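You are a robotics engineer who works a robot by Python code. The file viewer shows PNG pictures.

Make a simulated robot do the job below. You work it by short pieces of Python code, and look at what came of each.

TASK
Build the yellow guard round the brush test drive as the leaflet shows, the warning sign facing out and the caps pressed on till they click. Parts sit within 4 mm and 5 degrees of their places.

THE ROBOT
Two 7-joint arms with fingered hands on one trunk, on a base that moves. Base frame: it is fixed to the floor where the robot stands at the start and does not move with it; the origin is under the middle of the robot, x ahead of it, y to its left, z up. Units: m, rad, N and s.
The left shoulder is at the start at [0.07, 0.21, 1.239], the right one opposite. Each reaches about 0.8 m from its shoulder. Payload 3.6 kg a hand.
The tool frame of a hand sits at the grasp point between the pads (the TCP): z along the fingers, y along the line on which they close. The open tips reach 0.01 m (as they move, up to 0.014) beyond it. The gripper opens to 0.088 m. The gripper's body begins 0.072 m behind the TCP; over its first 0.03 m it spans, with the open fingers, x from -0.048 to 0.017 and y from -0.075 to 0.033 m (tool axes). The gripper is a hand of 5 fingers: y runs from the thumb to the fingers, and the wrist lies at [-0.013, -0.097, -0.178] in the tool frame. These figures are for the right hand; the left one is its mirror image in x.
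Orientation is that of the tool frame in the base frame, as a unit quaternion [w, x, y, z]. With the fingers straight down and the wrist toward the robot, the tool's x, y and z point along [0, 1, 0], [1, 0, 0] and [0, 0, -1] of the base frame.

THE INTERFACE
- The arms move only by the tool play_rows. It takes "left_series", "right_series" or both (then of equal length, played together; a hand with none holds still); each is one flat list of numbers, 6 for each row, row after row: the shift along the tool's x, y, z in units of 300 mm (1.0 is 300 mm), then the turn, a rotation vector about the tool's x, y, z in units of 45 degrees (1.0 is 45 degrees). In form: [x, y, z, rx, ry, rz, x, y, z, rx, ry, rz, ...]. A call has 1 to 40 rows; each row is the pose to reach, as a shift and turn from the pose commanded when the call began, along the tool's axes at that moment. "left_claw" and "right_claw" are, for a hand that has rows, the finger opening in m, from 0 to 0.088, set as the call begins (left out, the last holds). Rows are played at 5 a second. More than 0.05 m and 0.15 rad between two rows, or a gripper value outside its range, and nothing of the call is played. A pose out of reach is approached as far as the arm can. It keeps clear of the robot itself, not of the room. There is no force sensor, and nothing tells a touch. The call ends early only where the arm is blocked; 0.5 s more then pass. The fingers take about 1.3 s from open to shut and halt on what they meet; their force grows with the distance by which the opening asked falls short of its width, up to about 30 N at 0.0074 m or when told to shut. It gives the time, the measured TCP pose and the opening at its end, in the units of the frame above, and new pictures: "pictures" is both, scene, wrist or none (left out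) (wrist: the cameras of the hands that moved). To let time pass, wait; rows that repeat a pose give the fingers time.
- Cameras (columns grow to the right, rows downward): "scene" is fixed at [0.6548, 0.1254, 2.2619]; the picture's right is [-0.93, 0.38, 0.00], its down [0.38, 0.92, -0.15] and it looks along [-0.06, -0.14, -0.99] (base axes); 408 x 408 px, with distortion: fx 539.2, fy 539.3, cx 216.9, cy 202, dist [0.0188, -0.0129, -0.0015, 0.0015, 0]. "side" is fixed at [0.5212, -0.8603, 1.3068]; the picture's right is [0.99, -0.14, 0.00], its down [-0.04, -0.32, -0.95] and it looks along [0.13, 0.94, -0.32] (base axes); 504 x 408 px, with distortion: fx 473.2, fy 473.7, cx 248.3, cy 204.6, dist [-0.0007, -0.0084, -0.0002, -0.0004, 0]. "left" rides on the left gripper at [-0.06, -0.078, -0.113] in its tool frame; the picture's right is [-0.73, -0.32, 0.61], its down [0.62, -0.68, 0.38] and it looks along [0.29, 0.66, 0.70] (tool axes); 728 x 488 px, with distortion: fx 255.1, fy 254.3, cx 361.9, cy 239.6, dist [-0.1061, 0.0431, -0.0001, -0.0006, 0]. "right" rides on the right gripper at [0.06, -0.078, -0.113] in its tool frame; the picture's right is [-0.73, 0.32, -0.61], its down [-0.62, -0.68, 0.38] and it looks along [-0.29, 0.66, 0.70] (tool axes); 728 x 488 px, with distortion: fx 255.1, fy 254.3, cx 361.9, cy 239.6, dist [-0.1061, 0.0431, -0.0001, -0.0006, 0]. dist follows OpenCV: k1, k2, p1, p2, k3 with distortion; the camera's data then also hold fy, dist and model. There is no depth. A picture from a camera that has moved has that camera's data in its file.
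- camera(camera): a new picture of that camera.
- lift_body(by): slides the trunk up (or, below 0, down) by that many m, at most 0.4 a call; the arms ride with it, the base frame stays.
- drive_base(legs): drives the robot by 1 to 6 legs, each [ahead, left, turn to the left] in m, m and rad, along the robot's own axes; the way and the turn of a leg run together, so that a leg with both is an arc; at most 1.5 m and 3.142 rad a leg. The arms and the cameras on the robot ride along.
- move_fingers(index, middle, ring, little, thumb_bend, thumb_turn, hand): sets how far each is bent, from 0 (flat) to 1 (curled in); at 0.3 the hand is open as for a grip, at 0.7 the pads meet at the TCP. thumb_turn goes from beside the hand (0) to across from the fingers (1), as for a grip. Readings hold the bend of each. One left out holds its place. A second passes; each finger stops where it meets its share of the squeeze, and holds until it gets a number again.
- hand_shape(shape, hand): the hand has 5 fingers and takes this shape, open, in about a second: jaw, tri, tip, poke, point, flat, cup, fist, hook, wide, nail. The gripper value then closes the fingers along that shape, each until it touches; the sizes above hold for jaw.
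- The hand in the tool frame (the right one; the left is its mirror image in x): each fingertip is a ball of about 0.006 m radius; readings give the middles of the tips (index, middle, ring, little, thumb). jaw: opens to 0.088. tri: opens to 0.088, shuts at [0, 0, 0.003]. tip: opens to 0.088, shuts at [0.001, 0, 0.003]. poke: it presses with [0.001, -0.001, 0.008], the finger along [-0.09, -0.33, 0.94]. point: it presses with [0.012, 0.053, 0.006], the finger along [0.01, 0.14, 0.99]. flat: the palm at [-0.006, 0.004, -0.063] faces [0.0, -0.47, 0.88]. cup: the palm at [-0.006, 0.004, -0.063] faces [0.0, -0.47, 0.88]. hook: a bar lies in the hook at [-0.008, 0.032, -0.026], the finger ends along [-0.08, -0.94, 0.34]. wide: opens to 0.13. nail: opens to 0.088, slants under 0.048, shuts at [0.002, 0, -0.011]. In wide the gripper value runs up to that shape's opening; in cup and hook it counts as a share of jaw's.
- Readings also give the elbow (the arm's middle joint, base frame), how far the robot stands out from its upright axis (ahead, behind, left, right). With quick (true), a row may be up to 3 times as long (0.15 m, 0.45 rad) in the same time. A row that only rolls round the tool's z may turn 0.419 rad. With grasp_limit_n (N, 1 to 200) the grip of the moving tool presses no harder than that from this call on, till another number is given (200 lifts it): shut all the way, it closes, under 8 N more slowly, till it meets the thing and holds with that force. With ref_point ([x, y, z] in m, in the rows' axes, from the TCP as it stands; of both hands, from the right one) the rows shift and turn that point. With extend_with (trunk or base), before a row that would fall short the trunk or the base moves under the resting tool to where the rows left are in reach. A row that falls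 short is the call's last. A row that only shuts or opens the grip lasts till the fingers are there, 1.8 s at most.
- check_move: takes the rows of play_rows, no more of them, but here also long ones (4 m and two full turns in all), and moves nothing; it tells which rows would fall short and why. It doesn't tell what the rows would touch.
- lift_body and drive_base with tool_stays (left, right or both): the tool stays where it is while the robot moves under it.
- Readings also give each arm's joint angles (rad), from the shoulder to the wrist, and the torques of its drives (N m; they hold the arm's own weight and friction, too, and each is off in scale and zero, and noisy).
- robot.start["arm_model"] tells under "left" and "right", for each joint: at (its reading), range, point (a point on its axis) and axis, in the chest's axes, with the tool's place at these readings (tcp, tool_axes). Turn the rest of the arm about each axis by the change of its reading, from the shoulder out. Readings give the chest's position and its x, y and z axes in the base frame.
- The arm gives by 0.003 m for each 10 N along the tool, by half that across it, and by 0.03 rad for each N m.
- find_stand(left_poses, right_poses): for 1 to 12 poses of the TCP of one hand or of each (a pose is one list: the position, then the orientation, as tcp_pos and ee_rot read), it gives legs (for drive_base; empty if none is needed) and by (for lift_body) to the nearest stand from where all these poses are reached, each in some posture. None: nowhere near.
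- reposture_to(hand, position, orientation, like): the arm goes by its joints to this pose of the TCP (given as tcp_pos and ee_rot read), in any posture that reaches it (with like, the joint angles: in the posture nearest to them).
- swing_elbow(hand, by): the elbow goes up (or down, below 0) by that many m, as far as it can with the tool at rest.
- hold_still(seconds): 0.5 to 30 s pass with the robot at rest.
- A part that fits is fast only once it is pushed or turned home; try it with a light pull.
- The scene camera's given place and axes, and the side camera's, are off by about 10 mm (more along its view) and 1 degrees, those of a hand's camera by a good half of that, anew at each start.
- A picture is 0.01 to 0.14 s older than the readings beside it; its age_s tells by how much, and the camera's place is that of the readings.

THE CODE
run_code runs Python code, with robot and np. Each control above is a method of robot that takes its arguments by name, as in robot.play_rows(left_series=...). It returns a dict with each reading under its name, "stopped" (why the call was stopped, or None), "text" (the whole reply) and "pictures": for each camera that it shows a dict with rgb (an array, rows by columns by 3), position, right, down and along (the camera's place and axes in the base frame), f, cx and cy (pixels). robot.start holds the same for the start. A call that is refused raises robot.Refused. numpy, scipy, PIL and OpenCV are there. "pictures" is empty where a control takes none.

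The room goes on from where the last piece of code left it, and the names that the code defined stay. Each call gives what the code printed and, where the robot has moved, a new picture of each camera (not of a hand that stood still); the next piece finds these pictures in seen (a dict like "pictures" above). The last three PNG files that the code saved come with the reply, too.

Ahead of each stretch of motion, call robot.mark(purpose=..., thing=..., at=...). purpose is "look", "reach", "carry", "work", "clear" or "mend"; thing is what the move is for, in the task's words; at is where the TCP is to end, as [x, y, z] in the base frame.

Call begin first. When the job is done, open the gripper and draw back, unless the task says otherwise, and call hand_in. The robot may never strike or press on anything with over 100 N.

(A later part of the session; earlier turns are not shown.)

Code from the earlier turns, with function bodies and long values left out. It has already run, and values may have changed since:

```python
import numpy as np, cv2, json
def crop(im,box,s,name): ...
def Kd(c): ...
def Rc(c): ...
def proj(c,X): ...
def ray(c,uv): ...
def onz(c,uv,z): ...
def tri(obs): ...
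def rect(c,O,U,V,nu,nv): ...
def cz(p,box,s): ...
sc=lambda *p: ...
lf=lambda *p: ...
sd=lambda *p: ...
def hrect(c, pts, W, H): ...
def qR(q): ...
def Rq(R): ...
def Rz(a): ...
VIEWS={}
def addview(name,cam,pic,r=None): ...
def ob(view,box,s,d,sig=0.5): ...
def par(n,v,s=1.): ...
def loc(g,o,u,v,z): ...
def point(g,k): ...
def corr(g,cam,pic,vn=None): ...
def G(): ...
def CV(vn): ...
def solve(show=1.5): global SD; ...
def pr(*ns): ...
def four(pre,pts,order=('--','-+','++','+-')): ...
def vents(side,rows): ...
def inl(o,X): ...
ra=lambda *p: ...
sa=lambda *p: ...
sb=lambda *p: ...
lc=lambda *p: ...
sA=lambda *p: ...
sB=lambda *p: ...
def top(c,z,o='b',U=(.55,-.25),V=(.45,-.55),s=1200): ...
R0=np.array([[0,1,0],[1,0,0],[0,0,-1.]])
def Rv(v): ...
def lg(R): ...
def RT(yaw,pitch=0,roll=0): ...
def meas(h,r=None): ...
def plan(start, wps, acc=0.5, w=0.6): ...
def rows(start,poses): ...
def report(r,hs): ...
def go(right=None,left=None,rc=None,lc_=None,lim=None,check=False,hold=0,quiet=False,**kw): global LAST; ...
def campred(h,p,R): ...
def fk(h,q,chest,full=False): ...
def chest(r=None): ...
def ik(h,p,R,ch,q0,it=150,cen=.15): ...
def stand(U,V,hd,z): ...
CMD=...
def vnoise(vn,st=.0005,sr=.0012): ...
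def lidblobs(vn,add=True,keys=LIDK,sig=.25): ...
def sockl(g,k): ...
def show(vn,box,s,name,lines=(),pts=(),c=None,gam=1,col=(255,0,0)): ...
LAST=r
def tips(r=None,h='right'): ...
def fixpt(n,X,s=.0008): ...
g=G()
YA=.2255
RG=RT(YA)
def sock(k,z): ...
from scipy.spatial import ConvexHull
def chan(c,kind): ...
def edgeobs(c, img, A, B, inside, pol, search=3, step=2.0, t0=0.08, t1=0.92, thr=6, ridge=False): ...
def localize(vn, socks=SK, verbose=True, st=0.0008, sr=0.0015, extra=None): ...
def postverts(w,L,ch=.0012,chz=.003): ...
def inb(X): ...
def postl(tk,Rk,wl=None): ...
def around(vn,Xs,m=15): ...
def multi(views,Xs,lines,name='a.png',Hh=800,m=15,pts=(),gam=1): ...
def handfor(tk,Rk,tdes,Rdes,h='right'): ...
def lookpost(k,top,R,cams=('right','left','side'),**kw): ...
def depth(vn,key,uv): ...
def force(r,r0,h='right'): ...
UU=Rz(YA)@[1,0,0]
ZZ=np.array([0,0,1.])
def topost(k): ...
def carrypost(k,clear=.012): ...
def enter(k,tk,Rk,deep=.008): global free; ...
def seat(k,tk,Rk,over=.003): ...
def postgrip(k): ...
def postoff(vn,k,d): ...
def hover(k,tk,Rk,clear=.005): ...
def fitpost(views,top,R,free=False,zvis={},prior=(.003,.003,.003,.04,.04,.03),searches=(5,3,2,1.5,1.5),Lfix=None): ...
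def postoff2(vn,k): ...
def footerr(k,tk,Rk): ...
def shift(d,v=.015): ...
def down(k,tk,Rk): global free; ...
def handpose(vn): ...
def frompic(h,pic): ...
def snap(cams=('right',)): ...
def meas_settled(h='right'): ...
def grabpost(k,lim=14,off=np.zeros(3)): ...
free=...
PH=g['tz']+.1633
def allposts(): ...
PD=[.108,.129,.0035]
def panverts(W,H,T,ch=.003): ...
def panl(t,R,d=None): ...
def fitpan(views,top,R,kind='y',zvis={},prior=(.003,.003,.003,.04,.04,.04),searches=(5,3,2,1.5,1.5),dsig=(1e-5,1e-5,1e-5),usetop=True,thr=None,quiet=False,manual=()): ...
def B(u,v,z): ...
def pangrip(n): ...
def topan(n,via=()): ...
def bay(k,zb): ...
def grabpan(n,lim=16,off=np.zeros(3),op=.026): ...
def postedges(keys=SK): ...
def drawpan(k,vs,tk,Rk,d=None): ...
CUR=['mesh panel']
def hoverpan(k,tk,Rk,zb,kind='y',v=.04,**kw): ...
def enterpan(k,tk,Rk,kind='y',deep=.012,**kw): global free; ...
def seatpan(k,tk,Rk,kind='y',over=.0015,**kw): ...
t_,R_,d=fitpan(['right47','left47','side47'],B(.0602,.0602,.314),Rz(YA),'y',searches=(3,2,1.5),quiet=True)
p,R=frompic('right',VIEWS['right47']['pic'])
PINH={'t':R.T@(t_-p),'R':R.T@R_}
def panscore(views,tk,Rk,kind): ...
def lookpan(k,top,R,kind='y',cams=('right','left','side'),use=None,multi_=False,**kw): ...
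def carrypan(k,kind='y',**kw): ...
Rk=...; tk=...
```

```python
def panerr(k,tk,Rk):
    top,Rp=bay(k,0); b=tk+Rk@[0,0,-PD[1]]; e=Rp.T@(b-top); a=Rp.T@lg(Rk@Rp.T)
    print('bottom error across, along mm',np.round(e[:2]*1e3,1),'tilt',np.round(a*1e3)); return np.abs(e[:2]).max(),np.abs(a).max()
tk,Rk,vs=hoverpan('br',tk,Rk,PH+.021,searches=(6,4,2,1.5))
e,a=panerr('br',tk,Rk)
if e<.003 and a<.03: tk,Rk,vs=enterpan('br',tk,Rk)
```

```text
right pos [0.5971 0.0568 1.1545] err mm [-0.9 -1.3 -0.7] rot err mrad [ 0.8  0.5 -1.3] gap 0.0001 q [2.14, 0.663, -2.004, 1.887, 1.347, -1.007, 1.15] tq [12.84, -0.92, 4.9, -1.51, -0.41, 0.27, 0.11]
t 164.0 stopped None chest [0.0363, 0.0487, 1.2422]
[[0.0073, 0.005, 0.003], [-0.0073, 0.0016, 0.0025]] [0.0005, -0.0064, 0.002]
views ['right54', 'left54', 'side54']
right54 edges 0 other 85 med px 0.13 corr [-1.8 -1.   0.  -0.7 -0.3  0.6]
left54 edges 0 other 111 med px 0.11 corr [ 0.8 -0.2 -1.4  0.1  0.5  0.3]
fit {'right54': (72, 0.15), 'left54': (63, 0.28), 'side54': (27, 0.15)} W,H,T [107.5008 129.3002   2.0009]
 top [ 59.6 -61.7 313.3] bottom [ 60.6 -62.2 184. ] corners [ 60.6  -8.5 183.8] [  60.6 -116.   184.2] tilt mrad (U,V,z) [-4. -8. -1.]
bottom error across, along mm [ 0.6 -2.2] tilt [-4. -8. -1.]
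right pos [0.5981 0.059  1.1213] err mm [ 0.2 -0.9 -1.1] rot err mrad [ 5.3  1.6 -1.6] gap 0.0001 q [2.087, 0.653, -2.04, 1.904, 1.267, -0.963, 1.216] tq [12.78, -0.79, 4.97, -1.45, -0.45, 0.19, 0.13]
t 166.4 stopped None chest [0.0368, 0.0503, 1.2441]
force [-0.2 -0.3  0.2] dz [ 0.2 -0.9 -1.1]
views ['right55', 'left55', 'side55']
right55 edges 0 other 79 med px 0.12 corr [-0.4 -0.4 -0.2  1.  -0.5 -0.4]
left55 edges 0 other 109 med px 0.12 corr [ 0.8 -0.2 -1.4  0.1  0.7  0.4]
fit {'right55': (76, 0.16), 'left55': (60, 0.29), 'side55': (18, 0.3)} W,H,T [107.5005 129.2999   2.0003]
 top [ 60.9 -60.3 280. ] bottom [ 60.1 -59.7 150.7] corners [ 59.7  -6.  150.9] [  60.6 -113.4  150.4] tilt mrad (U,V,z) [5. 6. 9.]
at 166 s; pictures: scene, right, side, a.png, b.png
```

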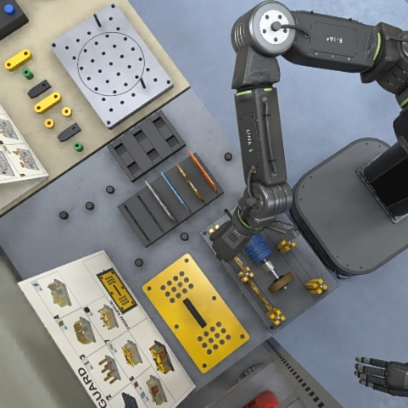

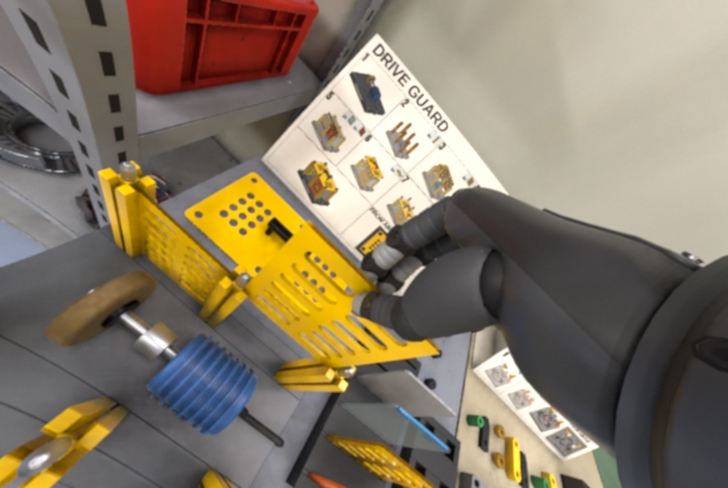

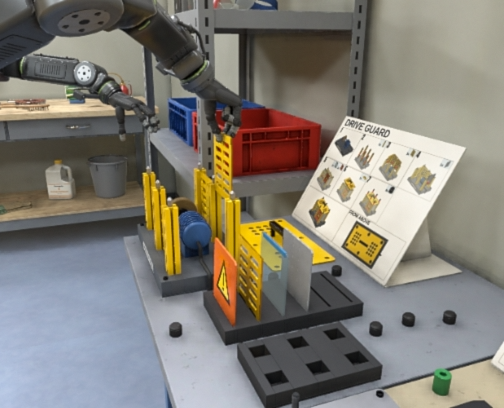

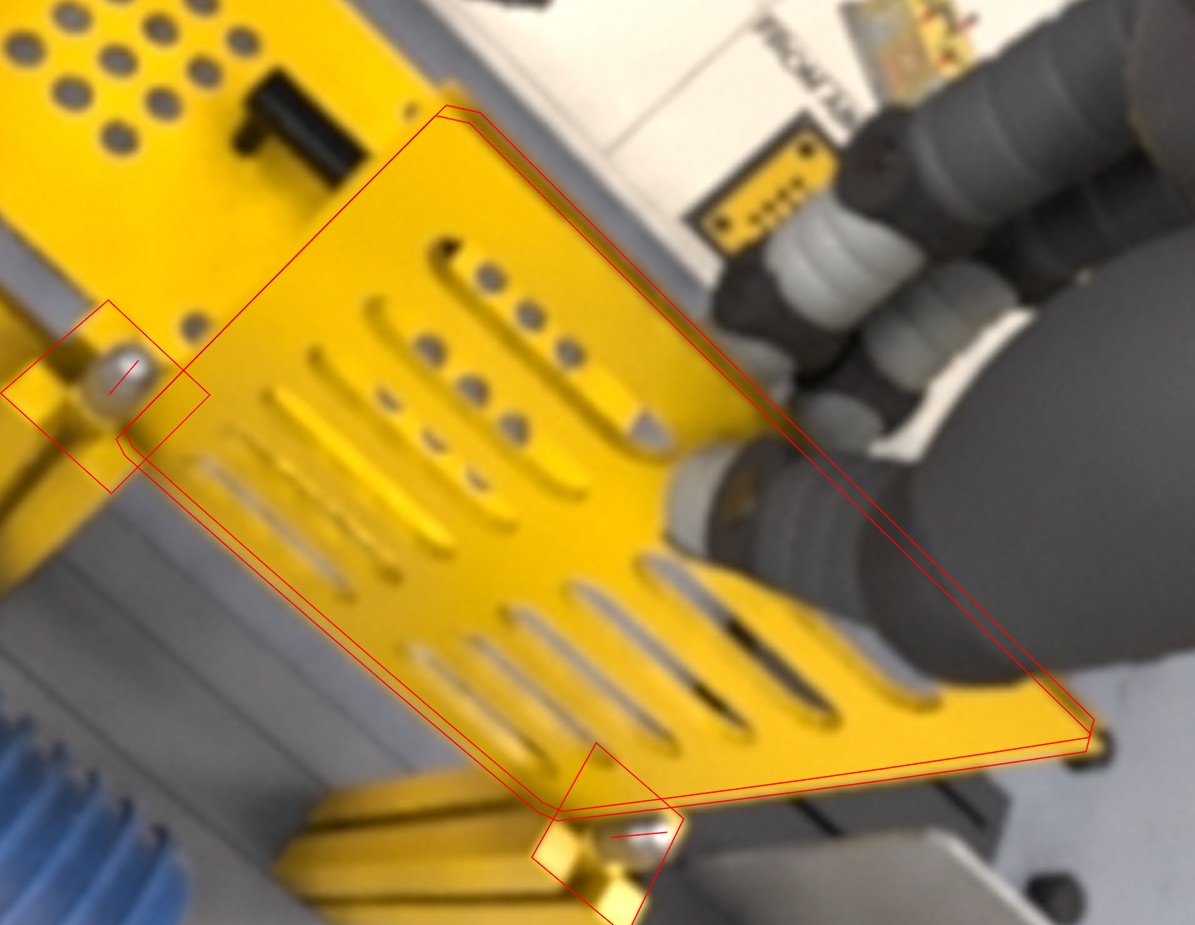

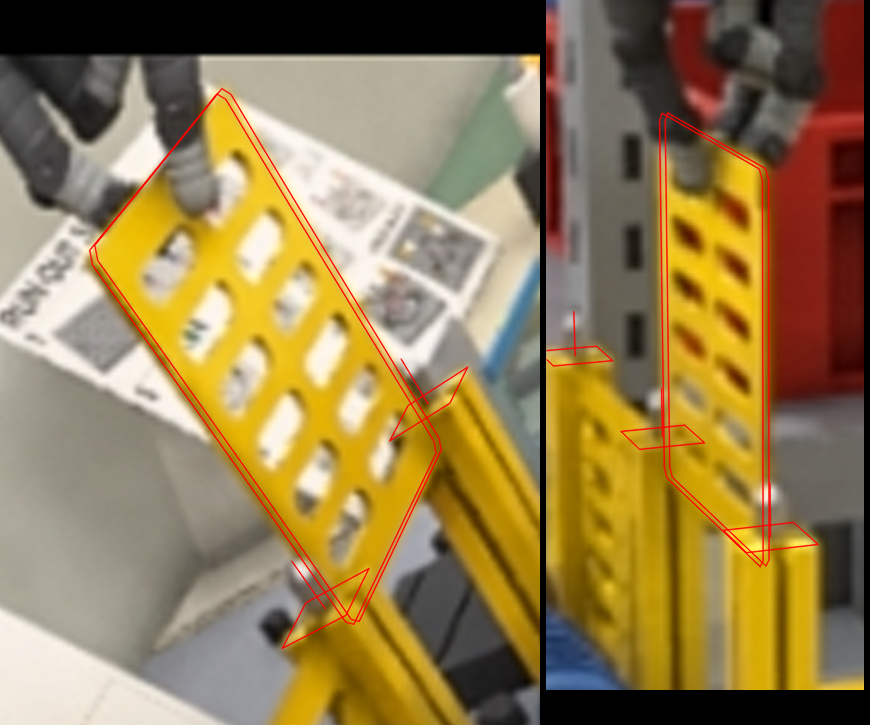

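```python
out=seatpan('br',tk,Rk,prior=(.001,.001,.003,.005,.005,.01))
import shutil; shutil.copy('a.png','d.png')
if out and abs(inb(out[0])[2]-161)<2.5: vs=topan('m1')
```

```text
right pos [0.597  0.0598 1.0038] err mm [-0.3 -0.1  2. ] rot err mrad [ 5.3  1.6 -1.6] gap 0.0001 q [1.852, 0.616, -2.136, 1.895, 0.906, -0.864, 1.45] tq [11.35, -1.13, 4.19, -0.52, -0.22, 0.17, 0.14]
t 169.3 stopped None chest [0.0366, 0.0503, 1.2436]
force [-1.6 -0.1 -1.6] dz [-0.3 -0.1  2. ]
views ['right56']
right56 edges 0 other 90 med px 0.15 corr [-0.8 -1.3 -0.3  1.5  0.9 -2.1]
right pos [0.5967 0.0583 1.0019] err mm [-0.6 -1.6  0.1] rot err mrad [ 5.3  1.6 -1.6] gap 0.0402 q [1.848, 0.616, -2.138, 1.895, 0.904, -0.862, 1.452] tq [12.92, -0.74, 4.72, -0.57, -0.35, 0.12, 0.12]
t 171.2 stopped None chest [0.0367, 0.0504, 1.243]
views ['right57', 'left57', 'side57']
right57 edges 0 other 87 med px 0.13 corr [-1.1 -1.5 -0.3  1.5  0.5 -2.3]
left57 edges 0 other 99 med px 0.12 corr [-0.  -0.7  0.2  0.2 -1.  -0.8]
fit {'right57': (33, 0.07), 'left57': (12, 0.19), 'side57': (5, 0.22)} W,H,T [107.5    129.3      2.0001]
 top [ 60.8 -59.3 161.1] bottom [ 60.3 -59.2  31.8] corners [60.2 -5.4 31.8] [  60.4 -112.9   31.8] tilt mrad (U,V,z) [1. 4. 2.]
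13 rows every row is in reach
right fingertips at the last pose, as now bent (base frame): [[0.644, -0.137, 1.012], [0.648, -0.152, 1.012], [0.62, -0.173, 1.062], [0.621, -0.182, 1.067], [0.594, -0.157, 1.013]]
right pos [ 0.6211 -0.1517  1.0146] err mm [ 0.  -0.6 -0.5] rot err mrad [-1.2 -1.6  2.7] gap 0.0402 q [1.925, 1.176, -2.162, 1.923, 1.07, -0.819, 0.948] tq [9.92, -2.47, 5.23, -0.2, -0.18, 0.22, 0.16]
t 174.9 stopped None chest [0.0356, 0.0489, 1.2427]
views ['right58']
at 175 s; pictures: scene, right, side, b.png, d.png, a.png
```

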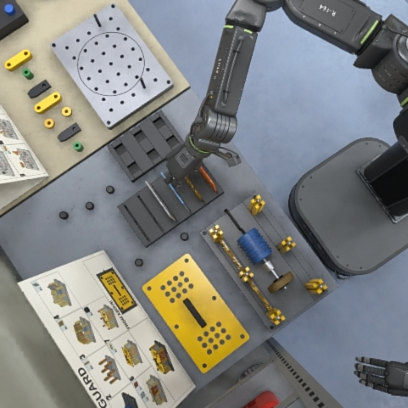

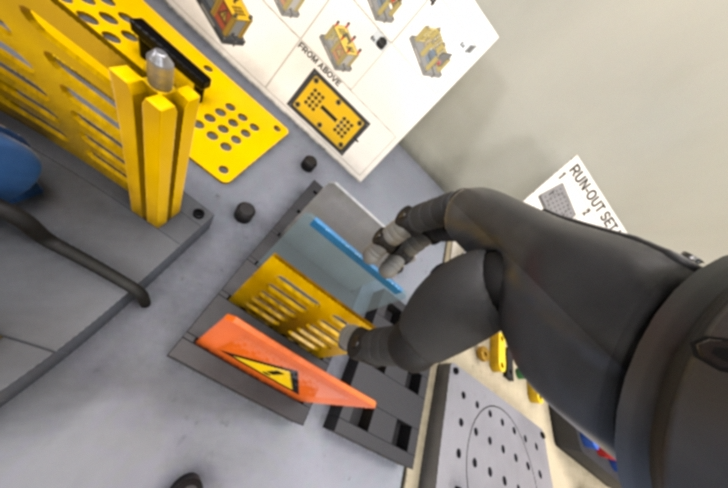

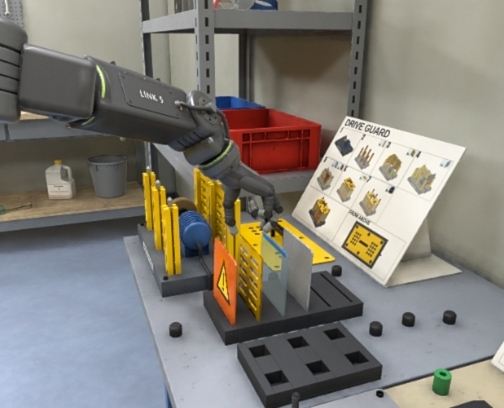

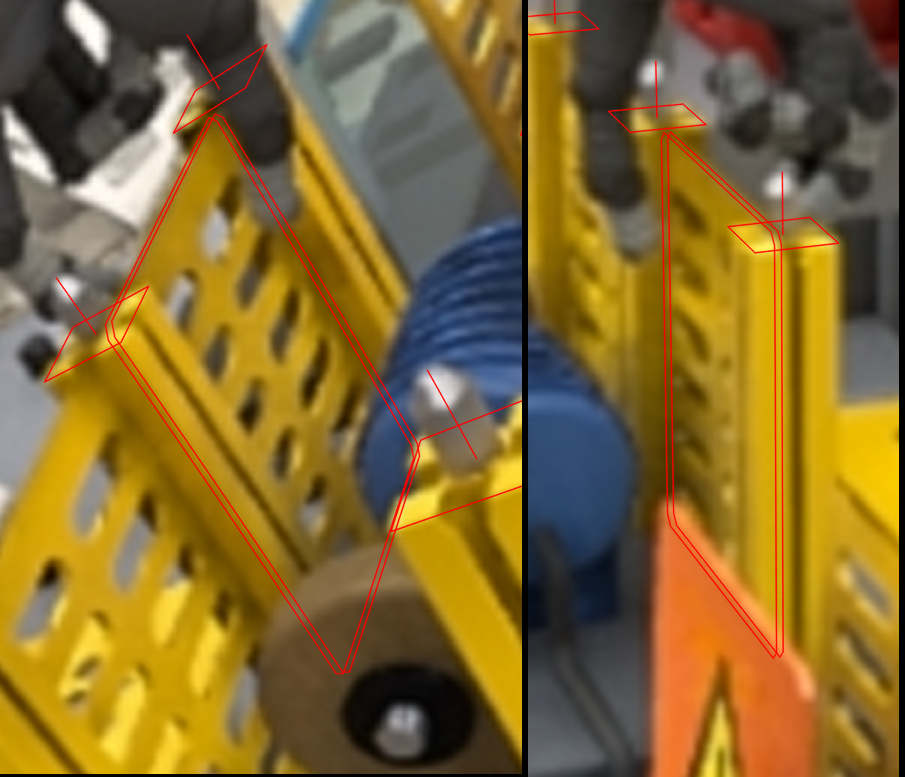

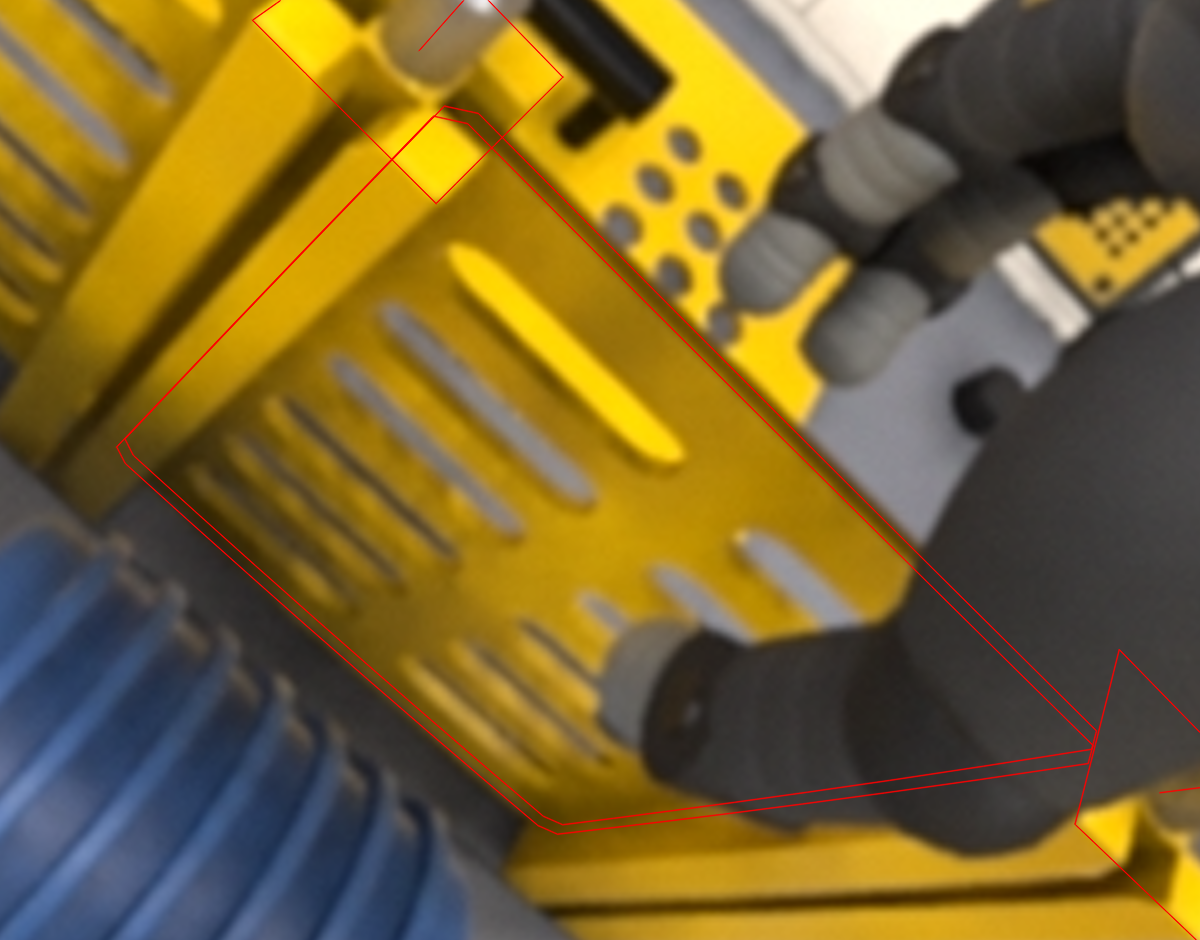

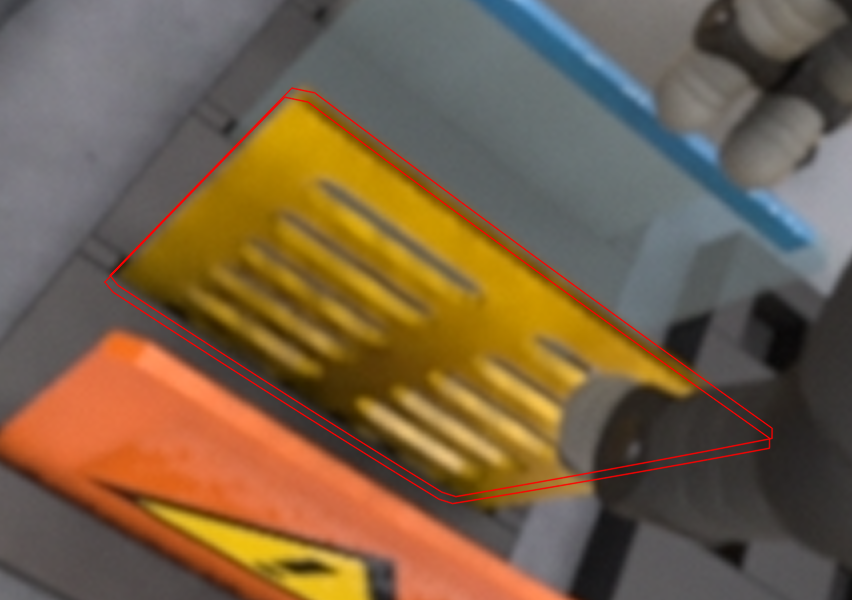

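```python
PINH={'t':np.array([0,-.003,-.0105]),'R':R0.T@Rv([-.005,.08,-.13])}
grabpan('m1',op=.022,off=-.0005*UU)
if LAST['right_finger_gap']<.008: out=carrypan('le')
if out: tk,Rk,vs=out
```

```text
right pos [ 0.6209 -0.1505  0.9737] err mm [ 0.1  0.6 -1.4] rot err mrad [-1.2 -1.6  2.7] gap 0.0212 q [1.813, 1.152, -2.166, 1.897, 0.948, -0.75, 1.04] tq [9.69, -1.85, 4.95, -0.01, -0.31, 0.32, 0.14]
t 176.4 stopped None chest [0.0357, 0.049, 1.2427]
right pos [ 0.6211 -0.1506  0.9734] err mm [ 0.3  0.5 -1.7] rot err mrad [-1.2 -1.6  2.7] gap 0.0001 q [1.813, 1.152, -2.166, 1.897, 0.946, -0.75, 1.042] tq [10.39, -1.38, 5.07, 0.42, -0.25, 0.28, 0.13]
t 177.9 stopped None chest [0.0359, 0.0489, 1.2427]
[[0.0098, 0.0028, 0.0031], [-0.0077, 0.0029, 0.002], [-0.021, -0.0053, -0.0491], [-0.0308, -0.0067, -0.0542], [-0.0007, -0.0069, 0.0021]]
off target mm (U,V,z) [ 0.7  0.5 -1.7]
views ['right59', 'side59']
25 rows every row is in reach
right fingertips at the last pose, as now bent (base frame): [[0.483, 0.223, 1.155], [0.501, 0.23, 1.156], [0.517, 0.222, 1.206], [0.526, 0.225, 1.211], [0.496, 0.217, 1.156]]
right pos [0.4933 0.2235 1.1581] err mm [-0.7 -0.3  0.1] rot err mrad [ 0.8  2.3 -1.2] gap 0.0001 q [1.756, 0.318, -1.566, 1.457, 2.173, -1.058, -0.686] tq [13.97, 0.29, 5.44, -0.28, 0.44, 0.41, 0.12]
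t 184.1 stopped None chest [0.0358, 0.051, 1.2441]
[[0.0074, -0.0013, 0.0035], [-0.0101, 0.002, 0.0013], [-0.0208, -0.0043, -0.0547], [-0.0317, -0.0046, -0.0597], [-0.0028, -0.009, 0.0031]]
views ['right60', 'left60', 'side60']
right60 edges 0 other 33 med px 0.07 corr [-0.2 -2.6  0.8  2.5  0.4  0.6]
left60 edges 0 other 99 med px 0.11 corr [ 0.5 -1.4 -0.2  2.   0.1 -0.6]
scores [4265, 4265, 4264, 4265, 4265, 4264, 1756, 1693, 4264]
fit {'right60': (82, 0.3), 'left60': (67, 0.25), 'side60': (45, 0.24)} W,H,T [107.5006 129.3006   1.9997]
 top [  1.3 117.7 316.8] bottom [ -4.  126.6 187.9] corners [-55.7 112.  189. ] [ 47.7 141.2 186.8] tilt mrad (U,V,z) [ 74.  32. 274.]
at 184 s; pictures: scene, right, side, c.png, a.png, b.png
```

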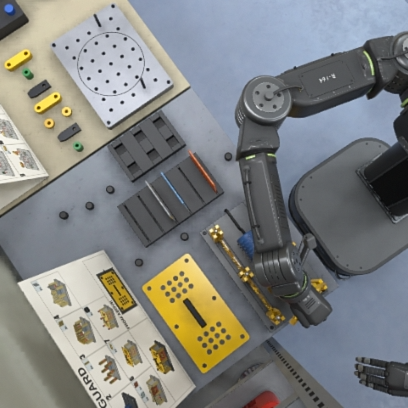

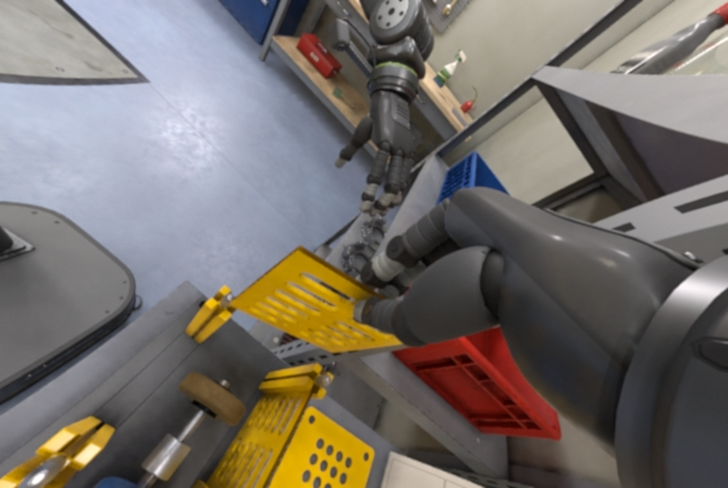

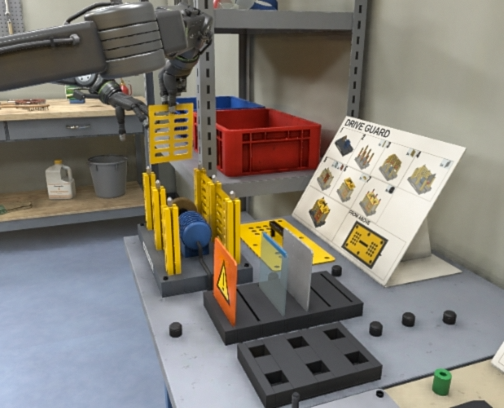

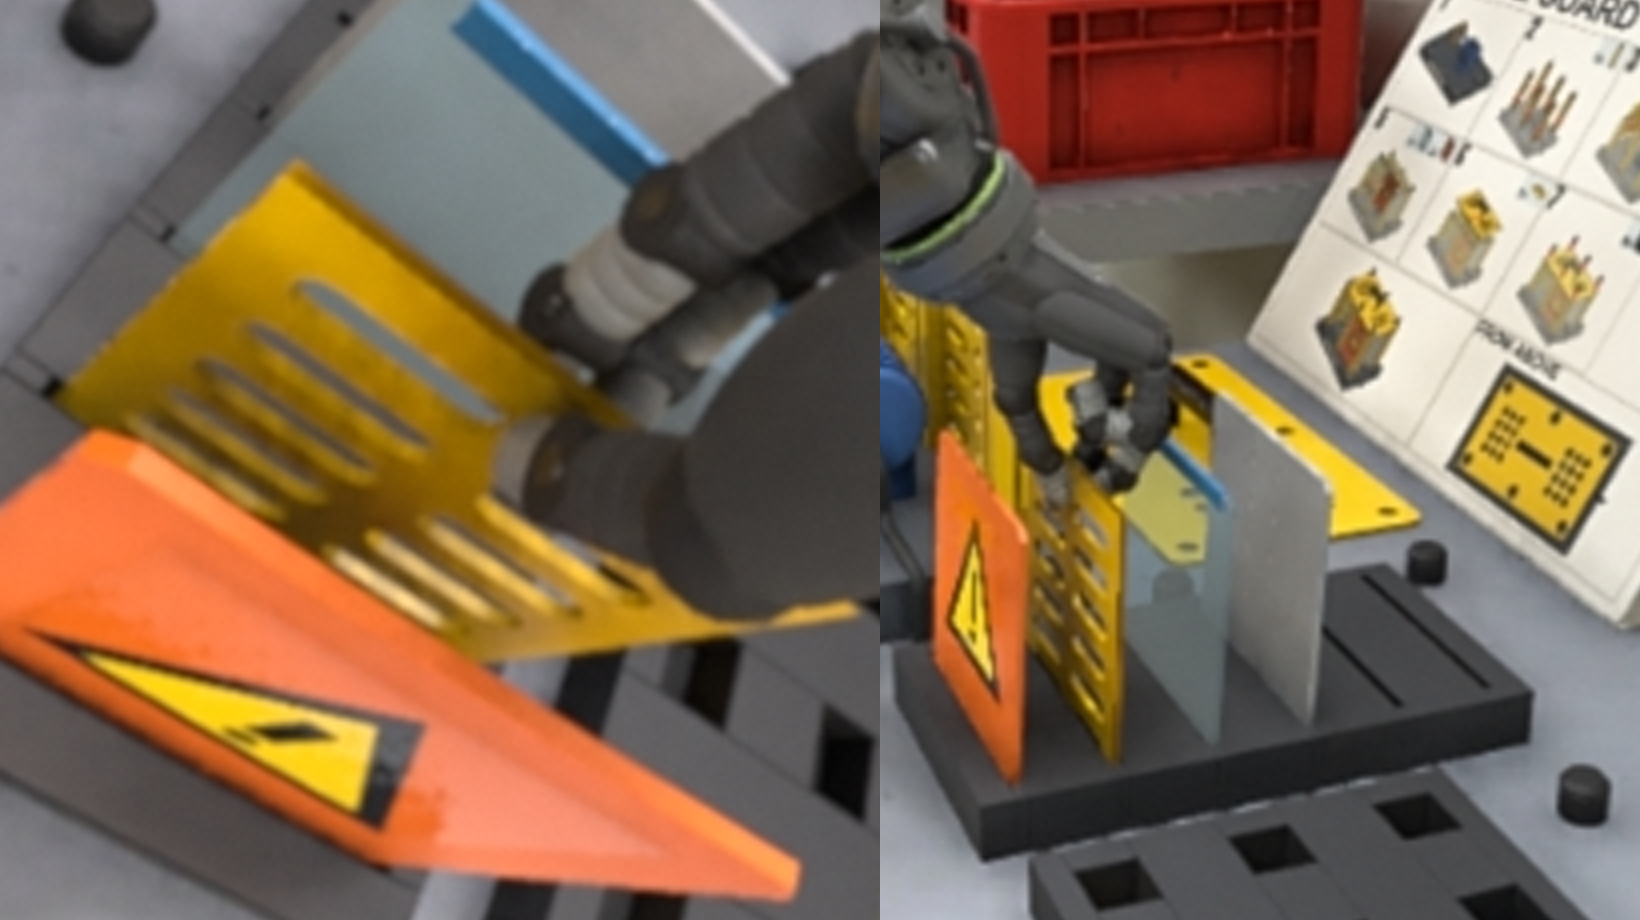

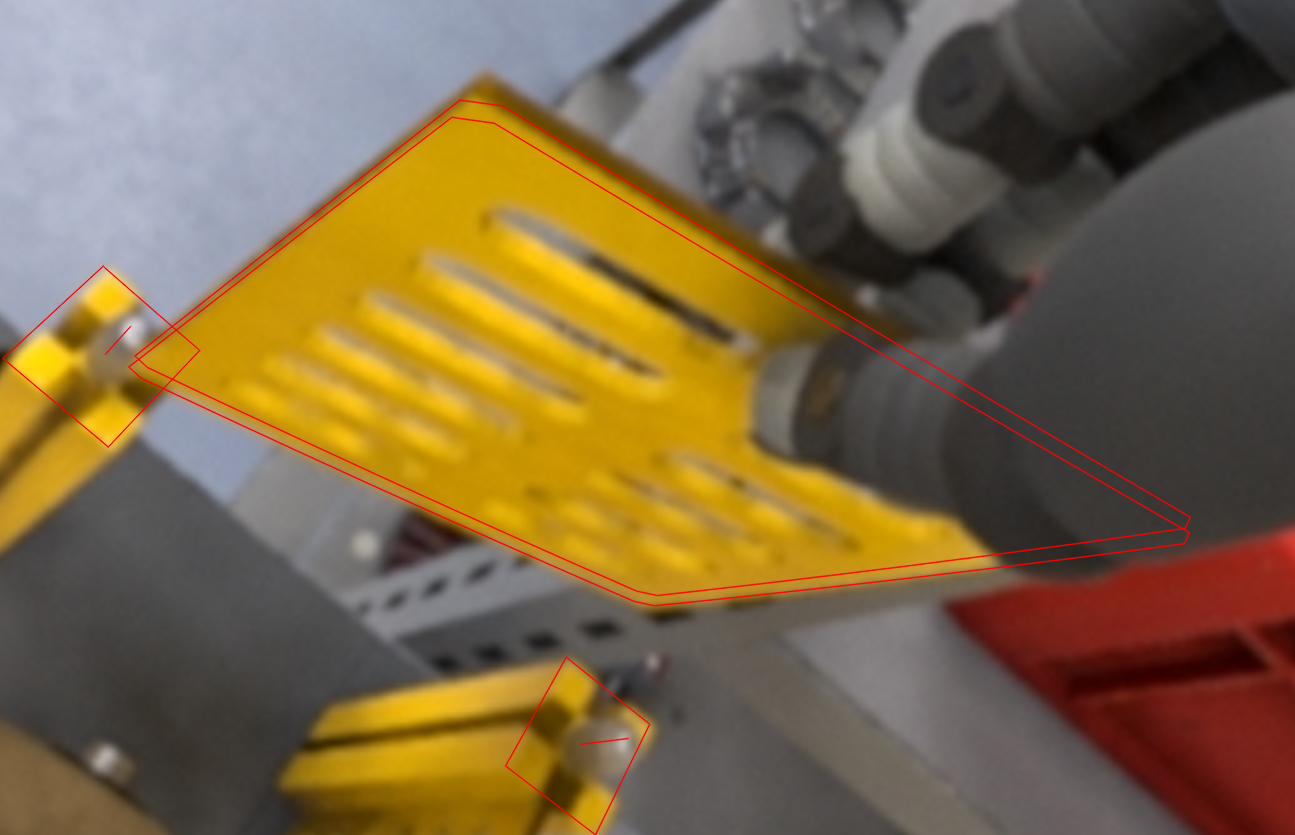

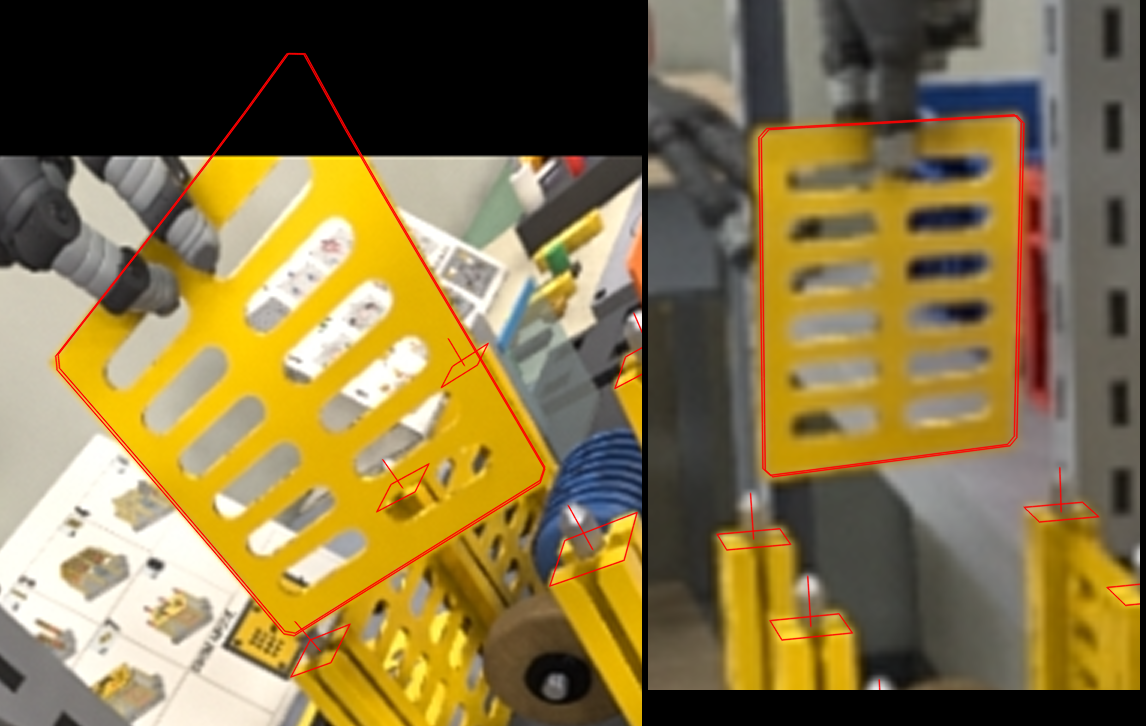

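```python
tk,Rk,vs=hoverpan('le',tk,Rk,PH+.021,searches=(6,4,2,1.5),multi_=True)
e,a=panerr('le',tk,Rk)
```

```text
right pos [0.4935 0.2232 1.1538] err mm [-0.7 -2.4 -0.6] rot err mrad [0.  3.8 1.4] gap 0.0001 q [1.899, 0.328, -1.71, 1.585, 2.028, -0.895, -0.295] tq [14.01, 0.5, 5.14, -0.99, 0.14, 0.55, 0.12]
t 185.3 stopped None chest [0.036, 0.0506, 1.2403]
[[0.0072, 0.0002, 0.0032], [-0.0082, 0.0038, 0.0026]] [-0.0001, -0.009, 0.0029]
views ['right61', 'left61', 'side61']
right61 edges 0 other 54 med px 0.08 corr [-0.6 -2.6  0.   3.1  0.1  0.6]
left61 edges 0 other 99 med px 0.10 corr [ 0.6 -1.4 -0.1  1.8  0.2 -0.5]
scores [5005, 5005, 5003, 5005, 4980, 4980, 5005, 4991, 4991]
fit {'right61': (87, 0.18), 'left61': (63, 0.16), 'side61': (57, 0.3)} W,H,T [107.5016 129.3001   2.0017]
 top [  0.2 121.  312.6] bottom [ -3.3 119.3 183.4] corners [-57.  117.8 184.8] [ 50.4 120.8 181.9] tilt mrad (U,V,z) [-12.  27.  28.]
bottom error across, along mm [-0.7  3.3] tilt [27. 12. 28.]
at 185 s; pictures: scene, right, side, a.png, b.png
```

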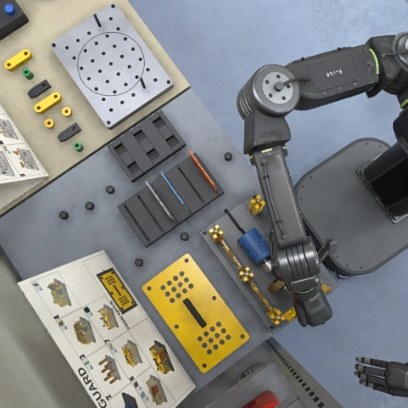

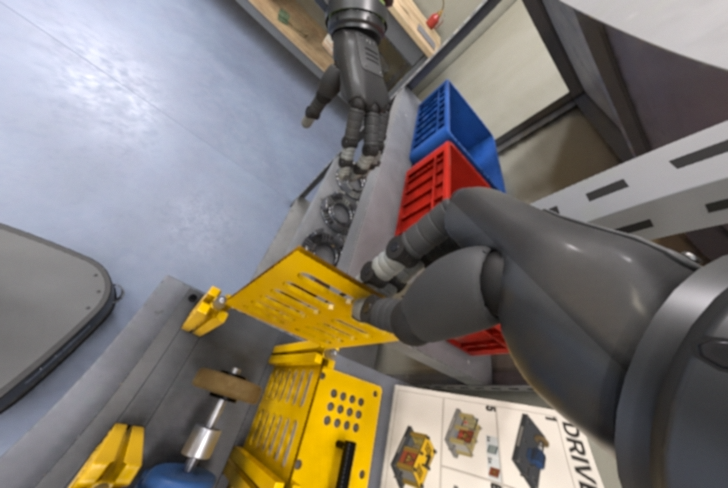

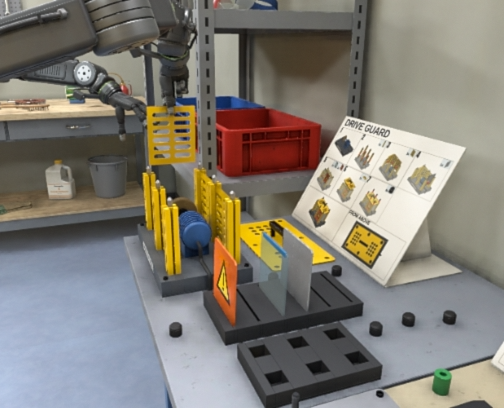

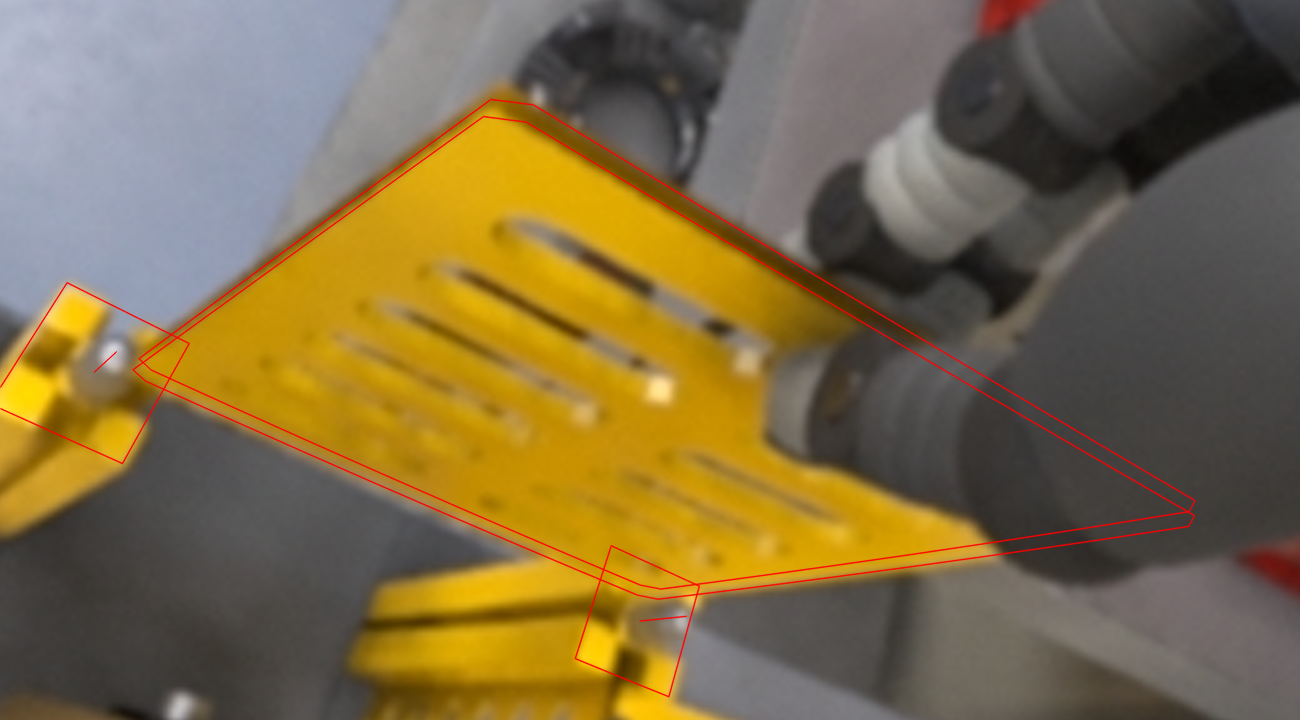

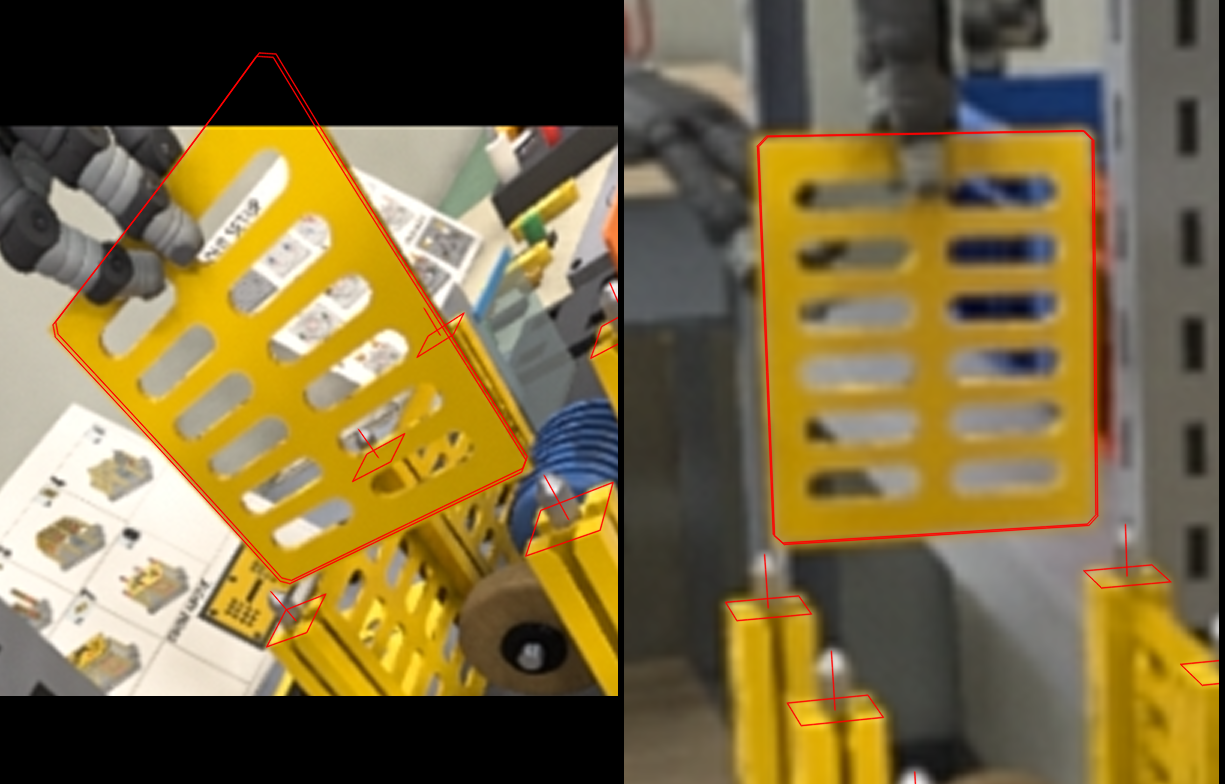

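```python
tk,Rk,vs=hoverpan('le',tk,Rk,PH+.020,v=.02,searches=(4,3,2,1.5))
e,a=panerr('le',tk,Rk)
if e<.0022 and a<.025: tk,Rk,vs=enterpan('le',tk,Rk)
```

```text
right pos [0.4941 0.2235 1.1559] err mm [-0.5 -1.3  1.5] rot err mrad [-0.6 -1.5  1.3] gap 0.0001 q [1.918, 0.342, -1.728, 1.627, 1.981, -0.85, -0.236] tq [14.0, 0.52, 5.09, -1.28, 0.08, 0.56, 0.13]
t 186.2 stopped None chest [0.0359, 0.0506, 1.2403]
[[0.0072, 0.0002, 0.0032], [-0.005, 0.0026, 0.0022]] [-0.0001, -0.009, 0.0029]
views ['right62', 'left62', 'side62']
right62 edges 0 other 53 med px 0.09 corr [-0.6 -2.3  0.4  3.9  0.4 -0. ]
left62 edges 0 other 99 med px 0.12 corr [ 0.6 -1.5 -0.2  2.   0.2 -0.6]
fit {'right62': (87, 0.14), 'left62': (65, 0.1), 'side62': (51, 0.35)} W,H,T [107.5008 129.3003   2.0011]
 top [ -0.7 120.7 313.7] bottom [ -0.2 121.5 184.4] corners [-54.  121.  184.1] [ 53.5 122.1 184.6] tilt mrad (U,V,z) [ 7. -4. 11.]
bottom error across, along mm [1.5 0.2] tilt [-4. -7. 11.]
right pos [0.496  0.2242 1.1288] err mm [ 0.5 -0.1  7.4] rot err mrad [ 3.   0.2 -0. ] gap 0.0001 q [1.876, 0.342, -1.756, 1.639, 1.929, -0.81, -0.215] tq [6.41, -2.14, 0.65, 3.02, 1.08, -1.05, 0.25]
t 188.4 stopped None chest [0.0362, 0.0502, 1.2406]
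force [ -7.2   1.1 -13.5] dz [ 0.5 -0.1  7.4]
views ['right63', 'left63', 'side63']
right63 edges 0 other 40 med px 0.08 corr [-0.7 -2.4  0.8  4.6 -0.6  0.7]
left63 edges 0 other 79 med px 0.17 corr [ 0.1 -0.9  0.4  3.   1.   0.5]
fit {'right63': (84, 0.15), 'left63': (60, 0.17), 'side63': (53, 0.23)} W,H,T [107.5003 129.3004   2.0005]
 top [  4.7 118.8 288.7] bottom [ -7.1 120.7 160. ] corners [-60.5 123.4 164.9] [ 46.4 118.  155. ] tilt mrad (U,V,z) [ 12.  92. -51.]
at 188 s; pictures: scene, right, side, a.png, b.png
```

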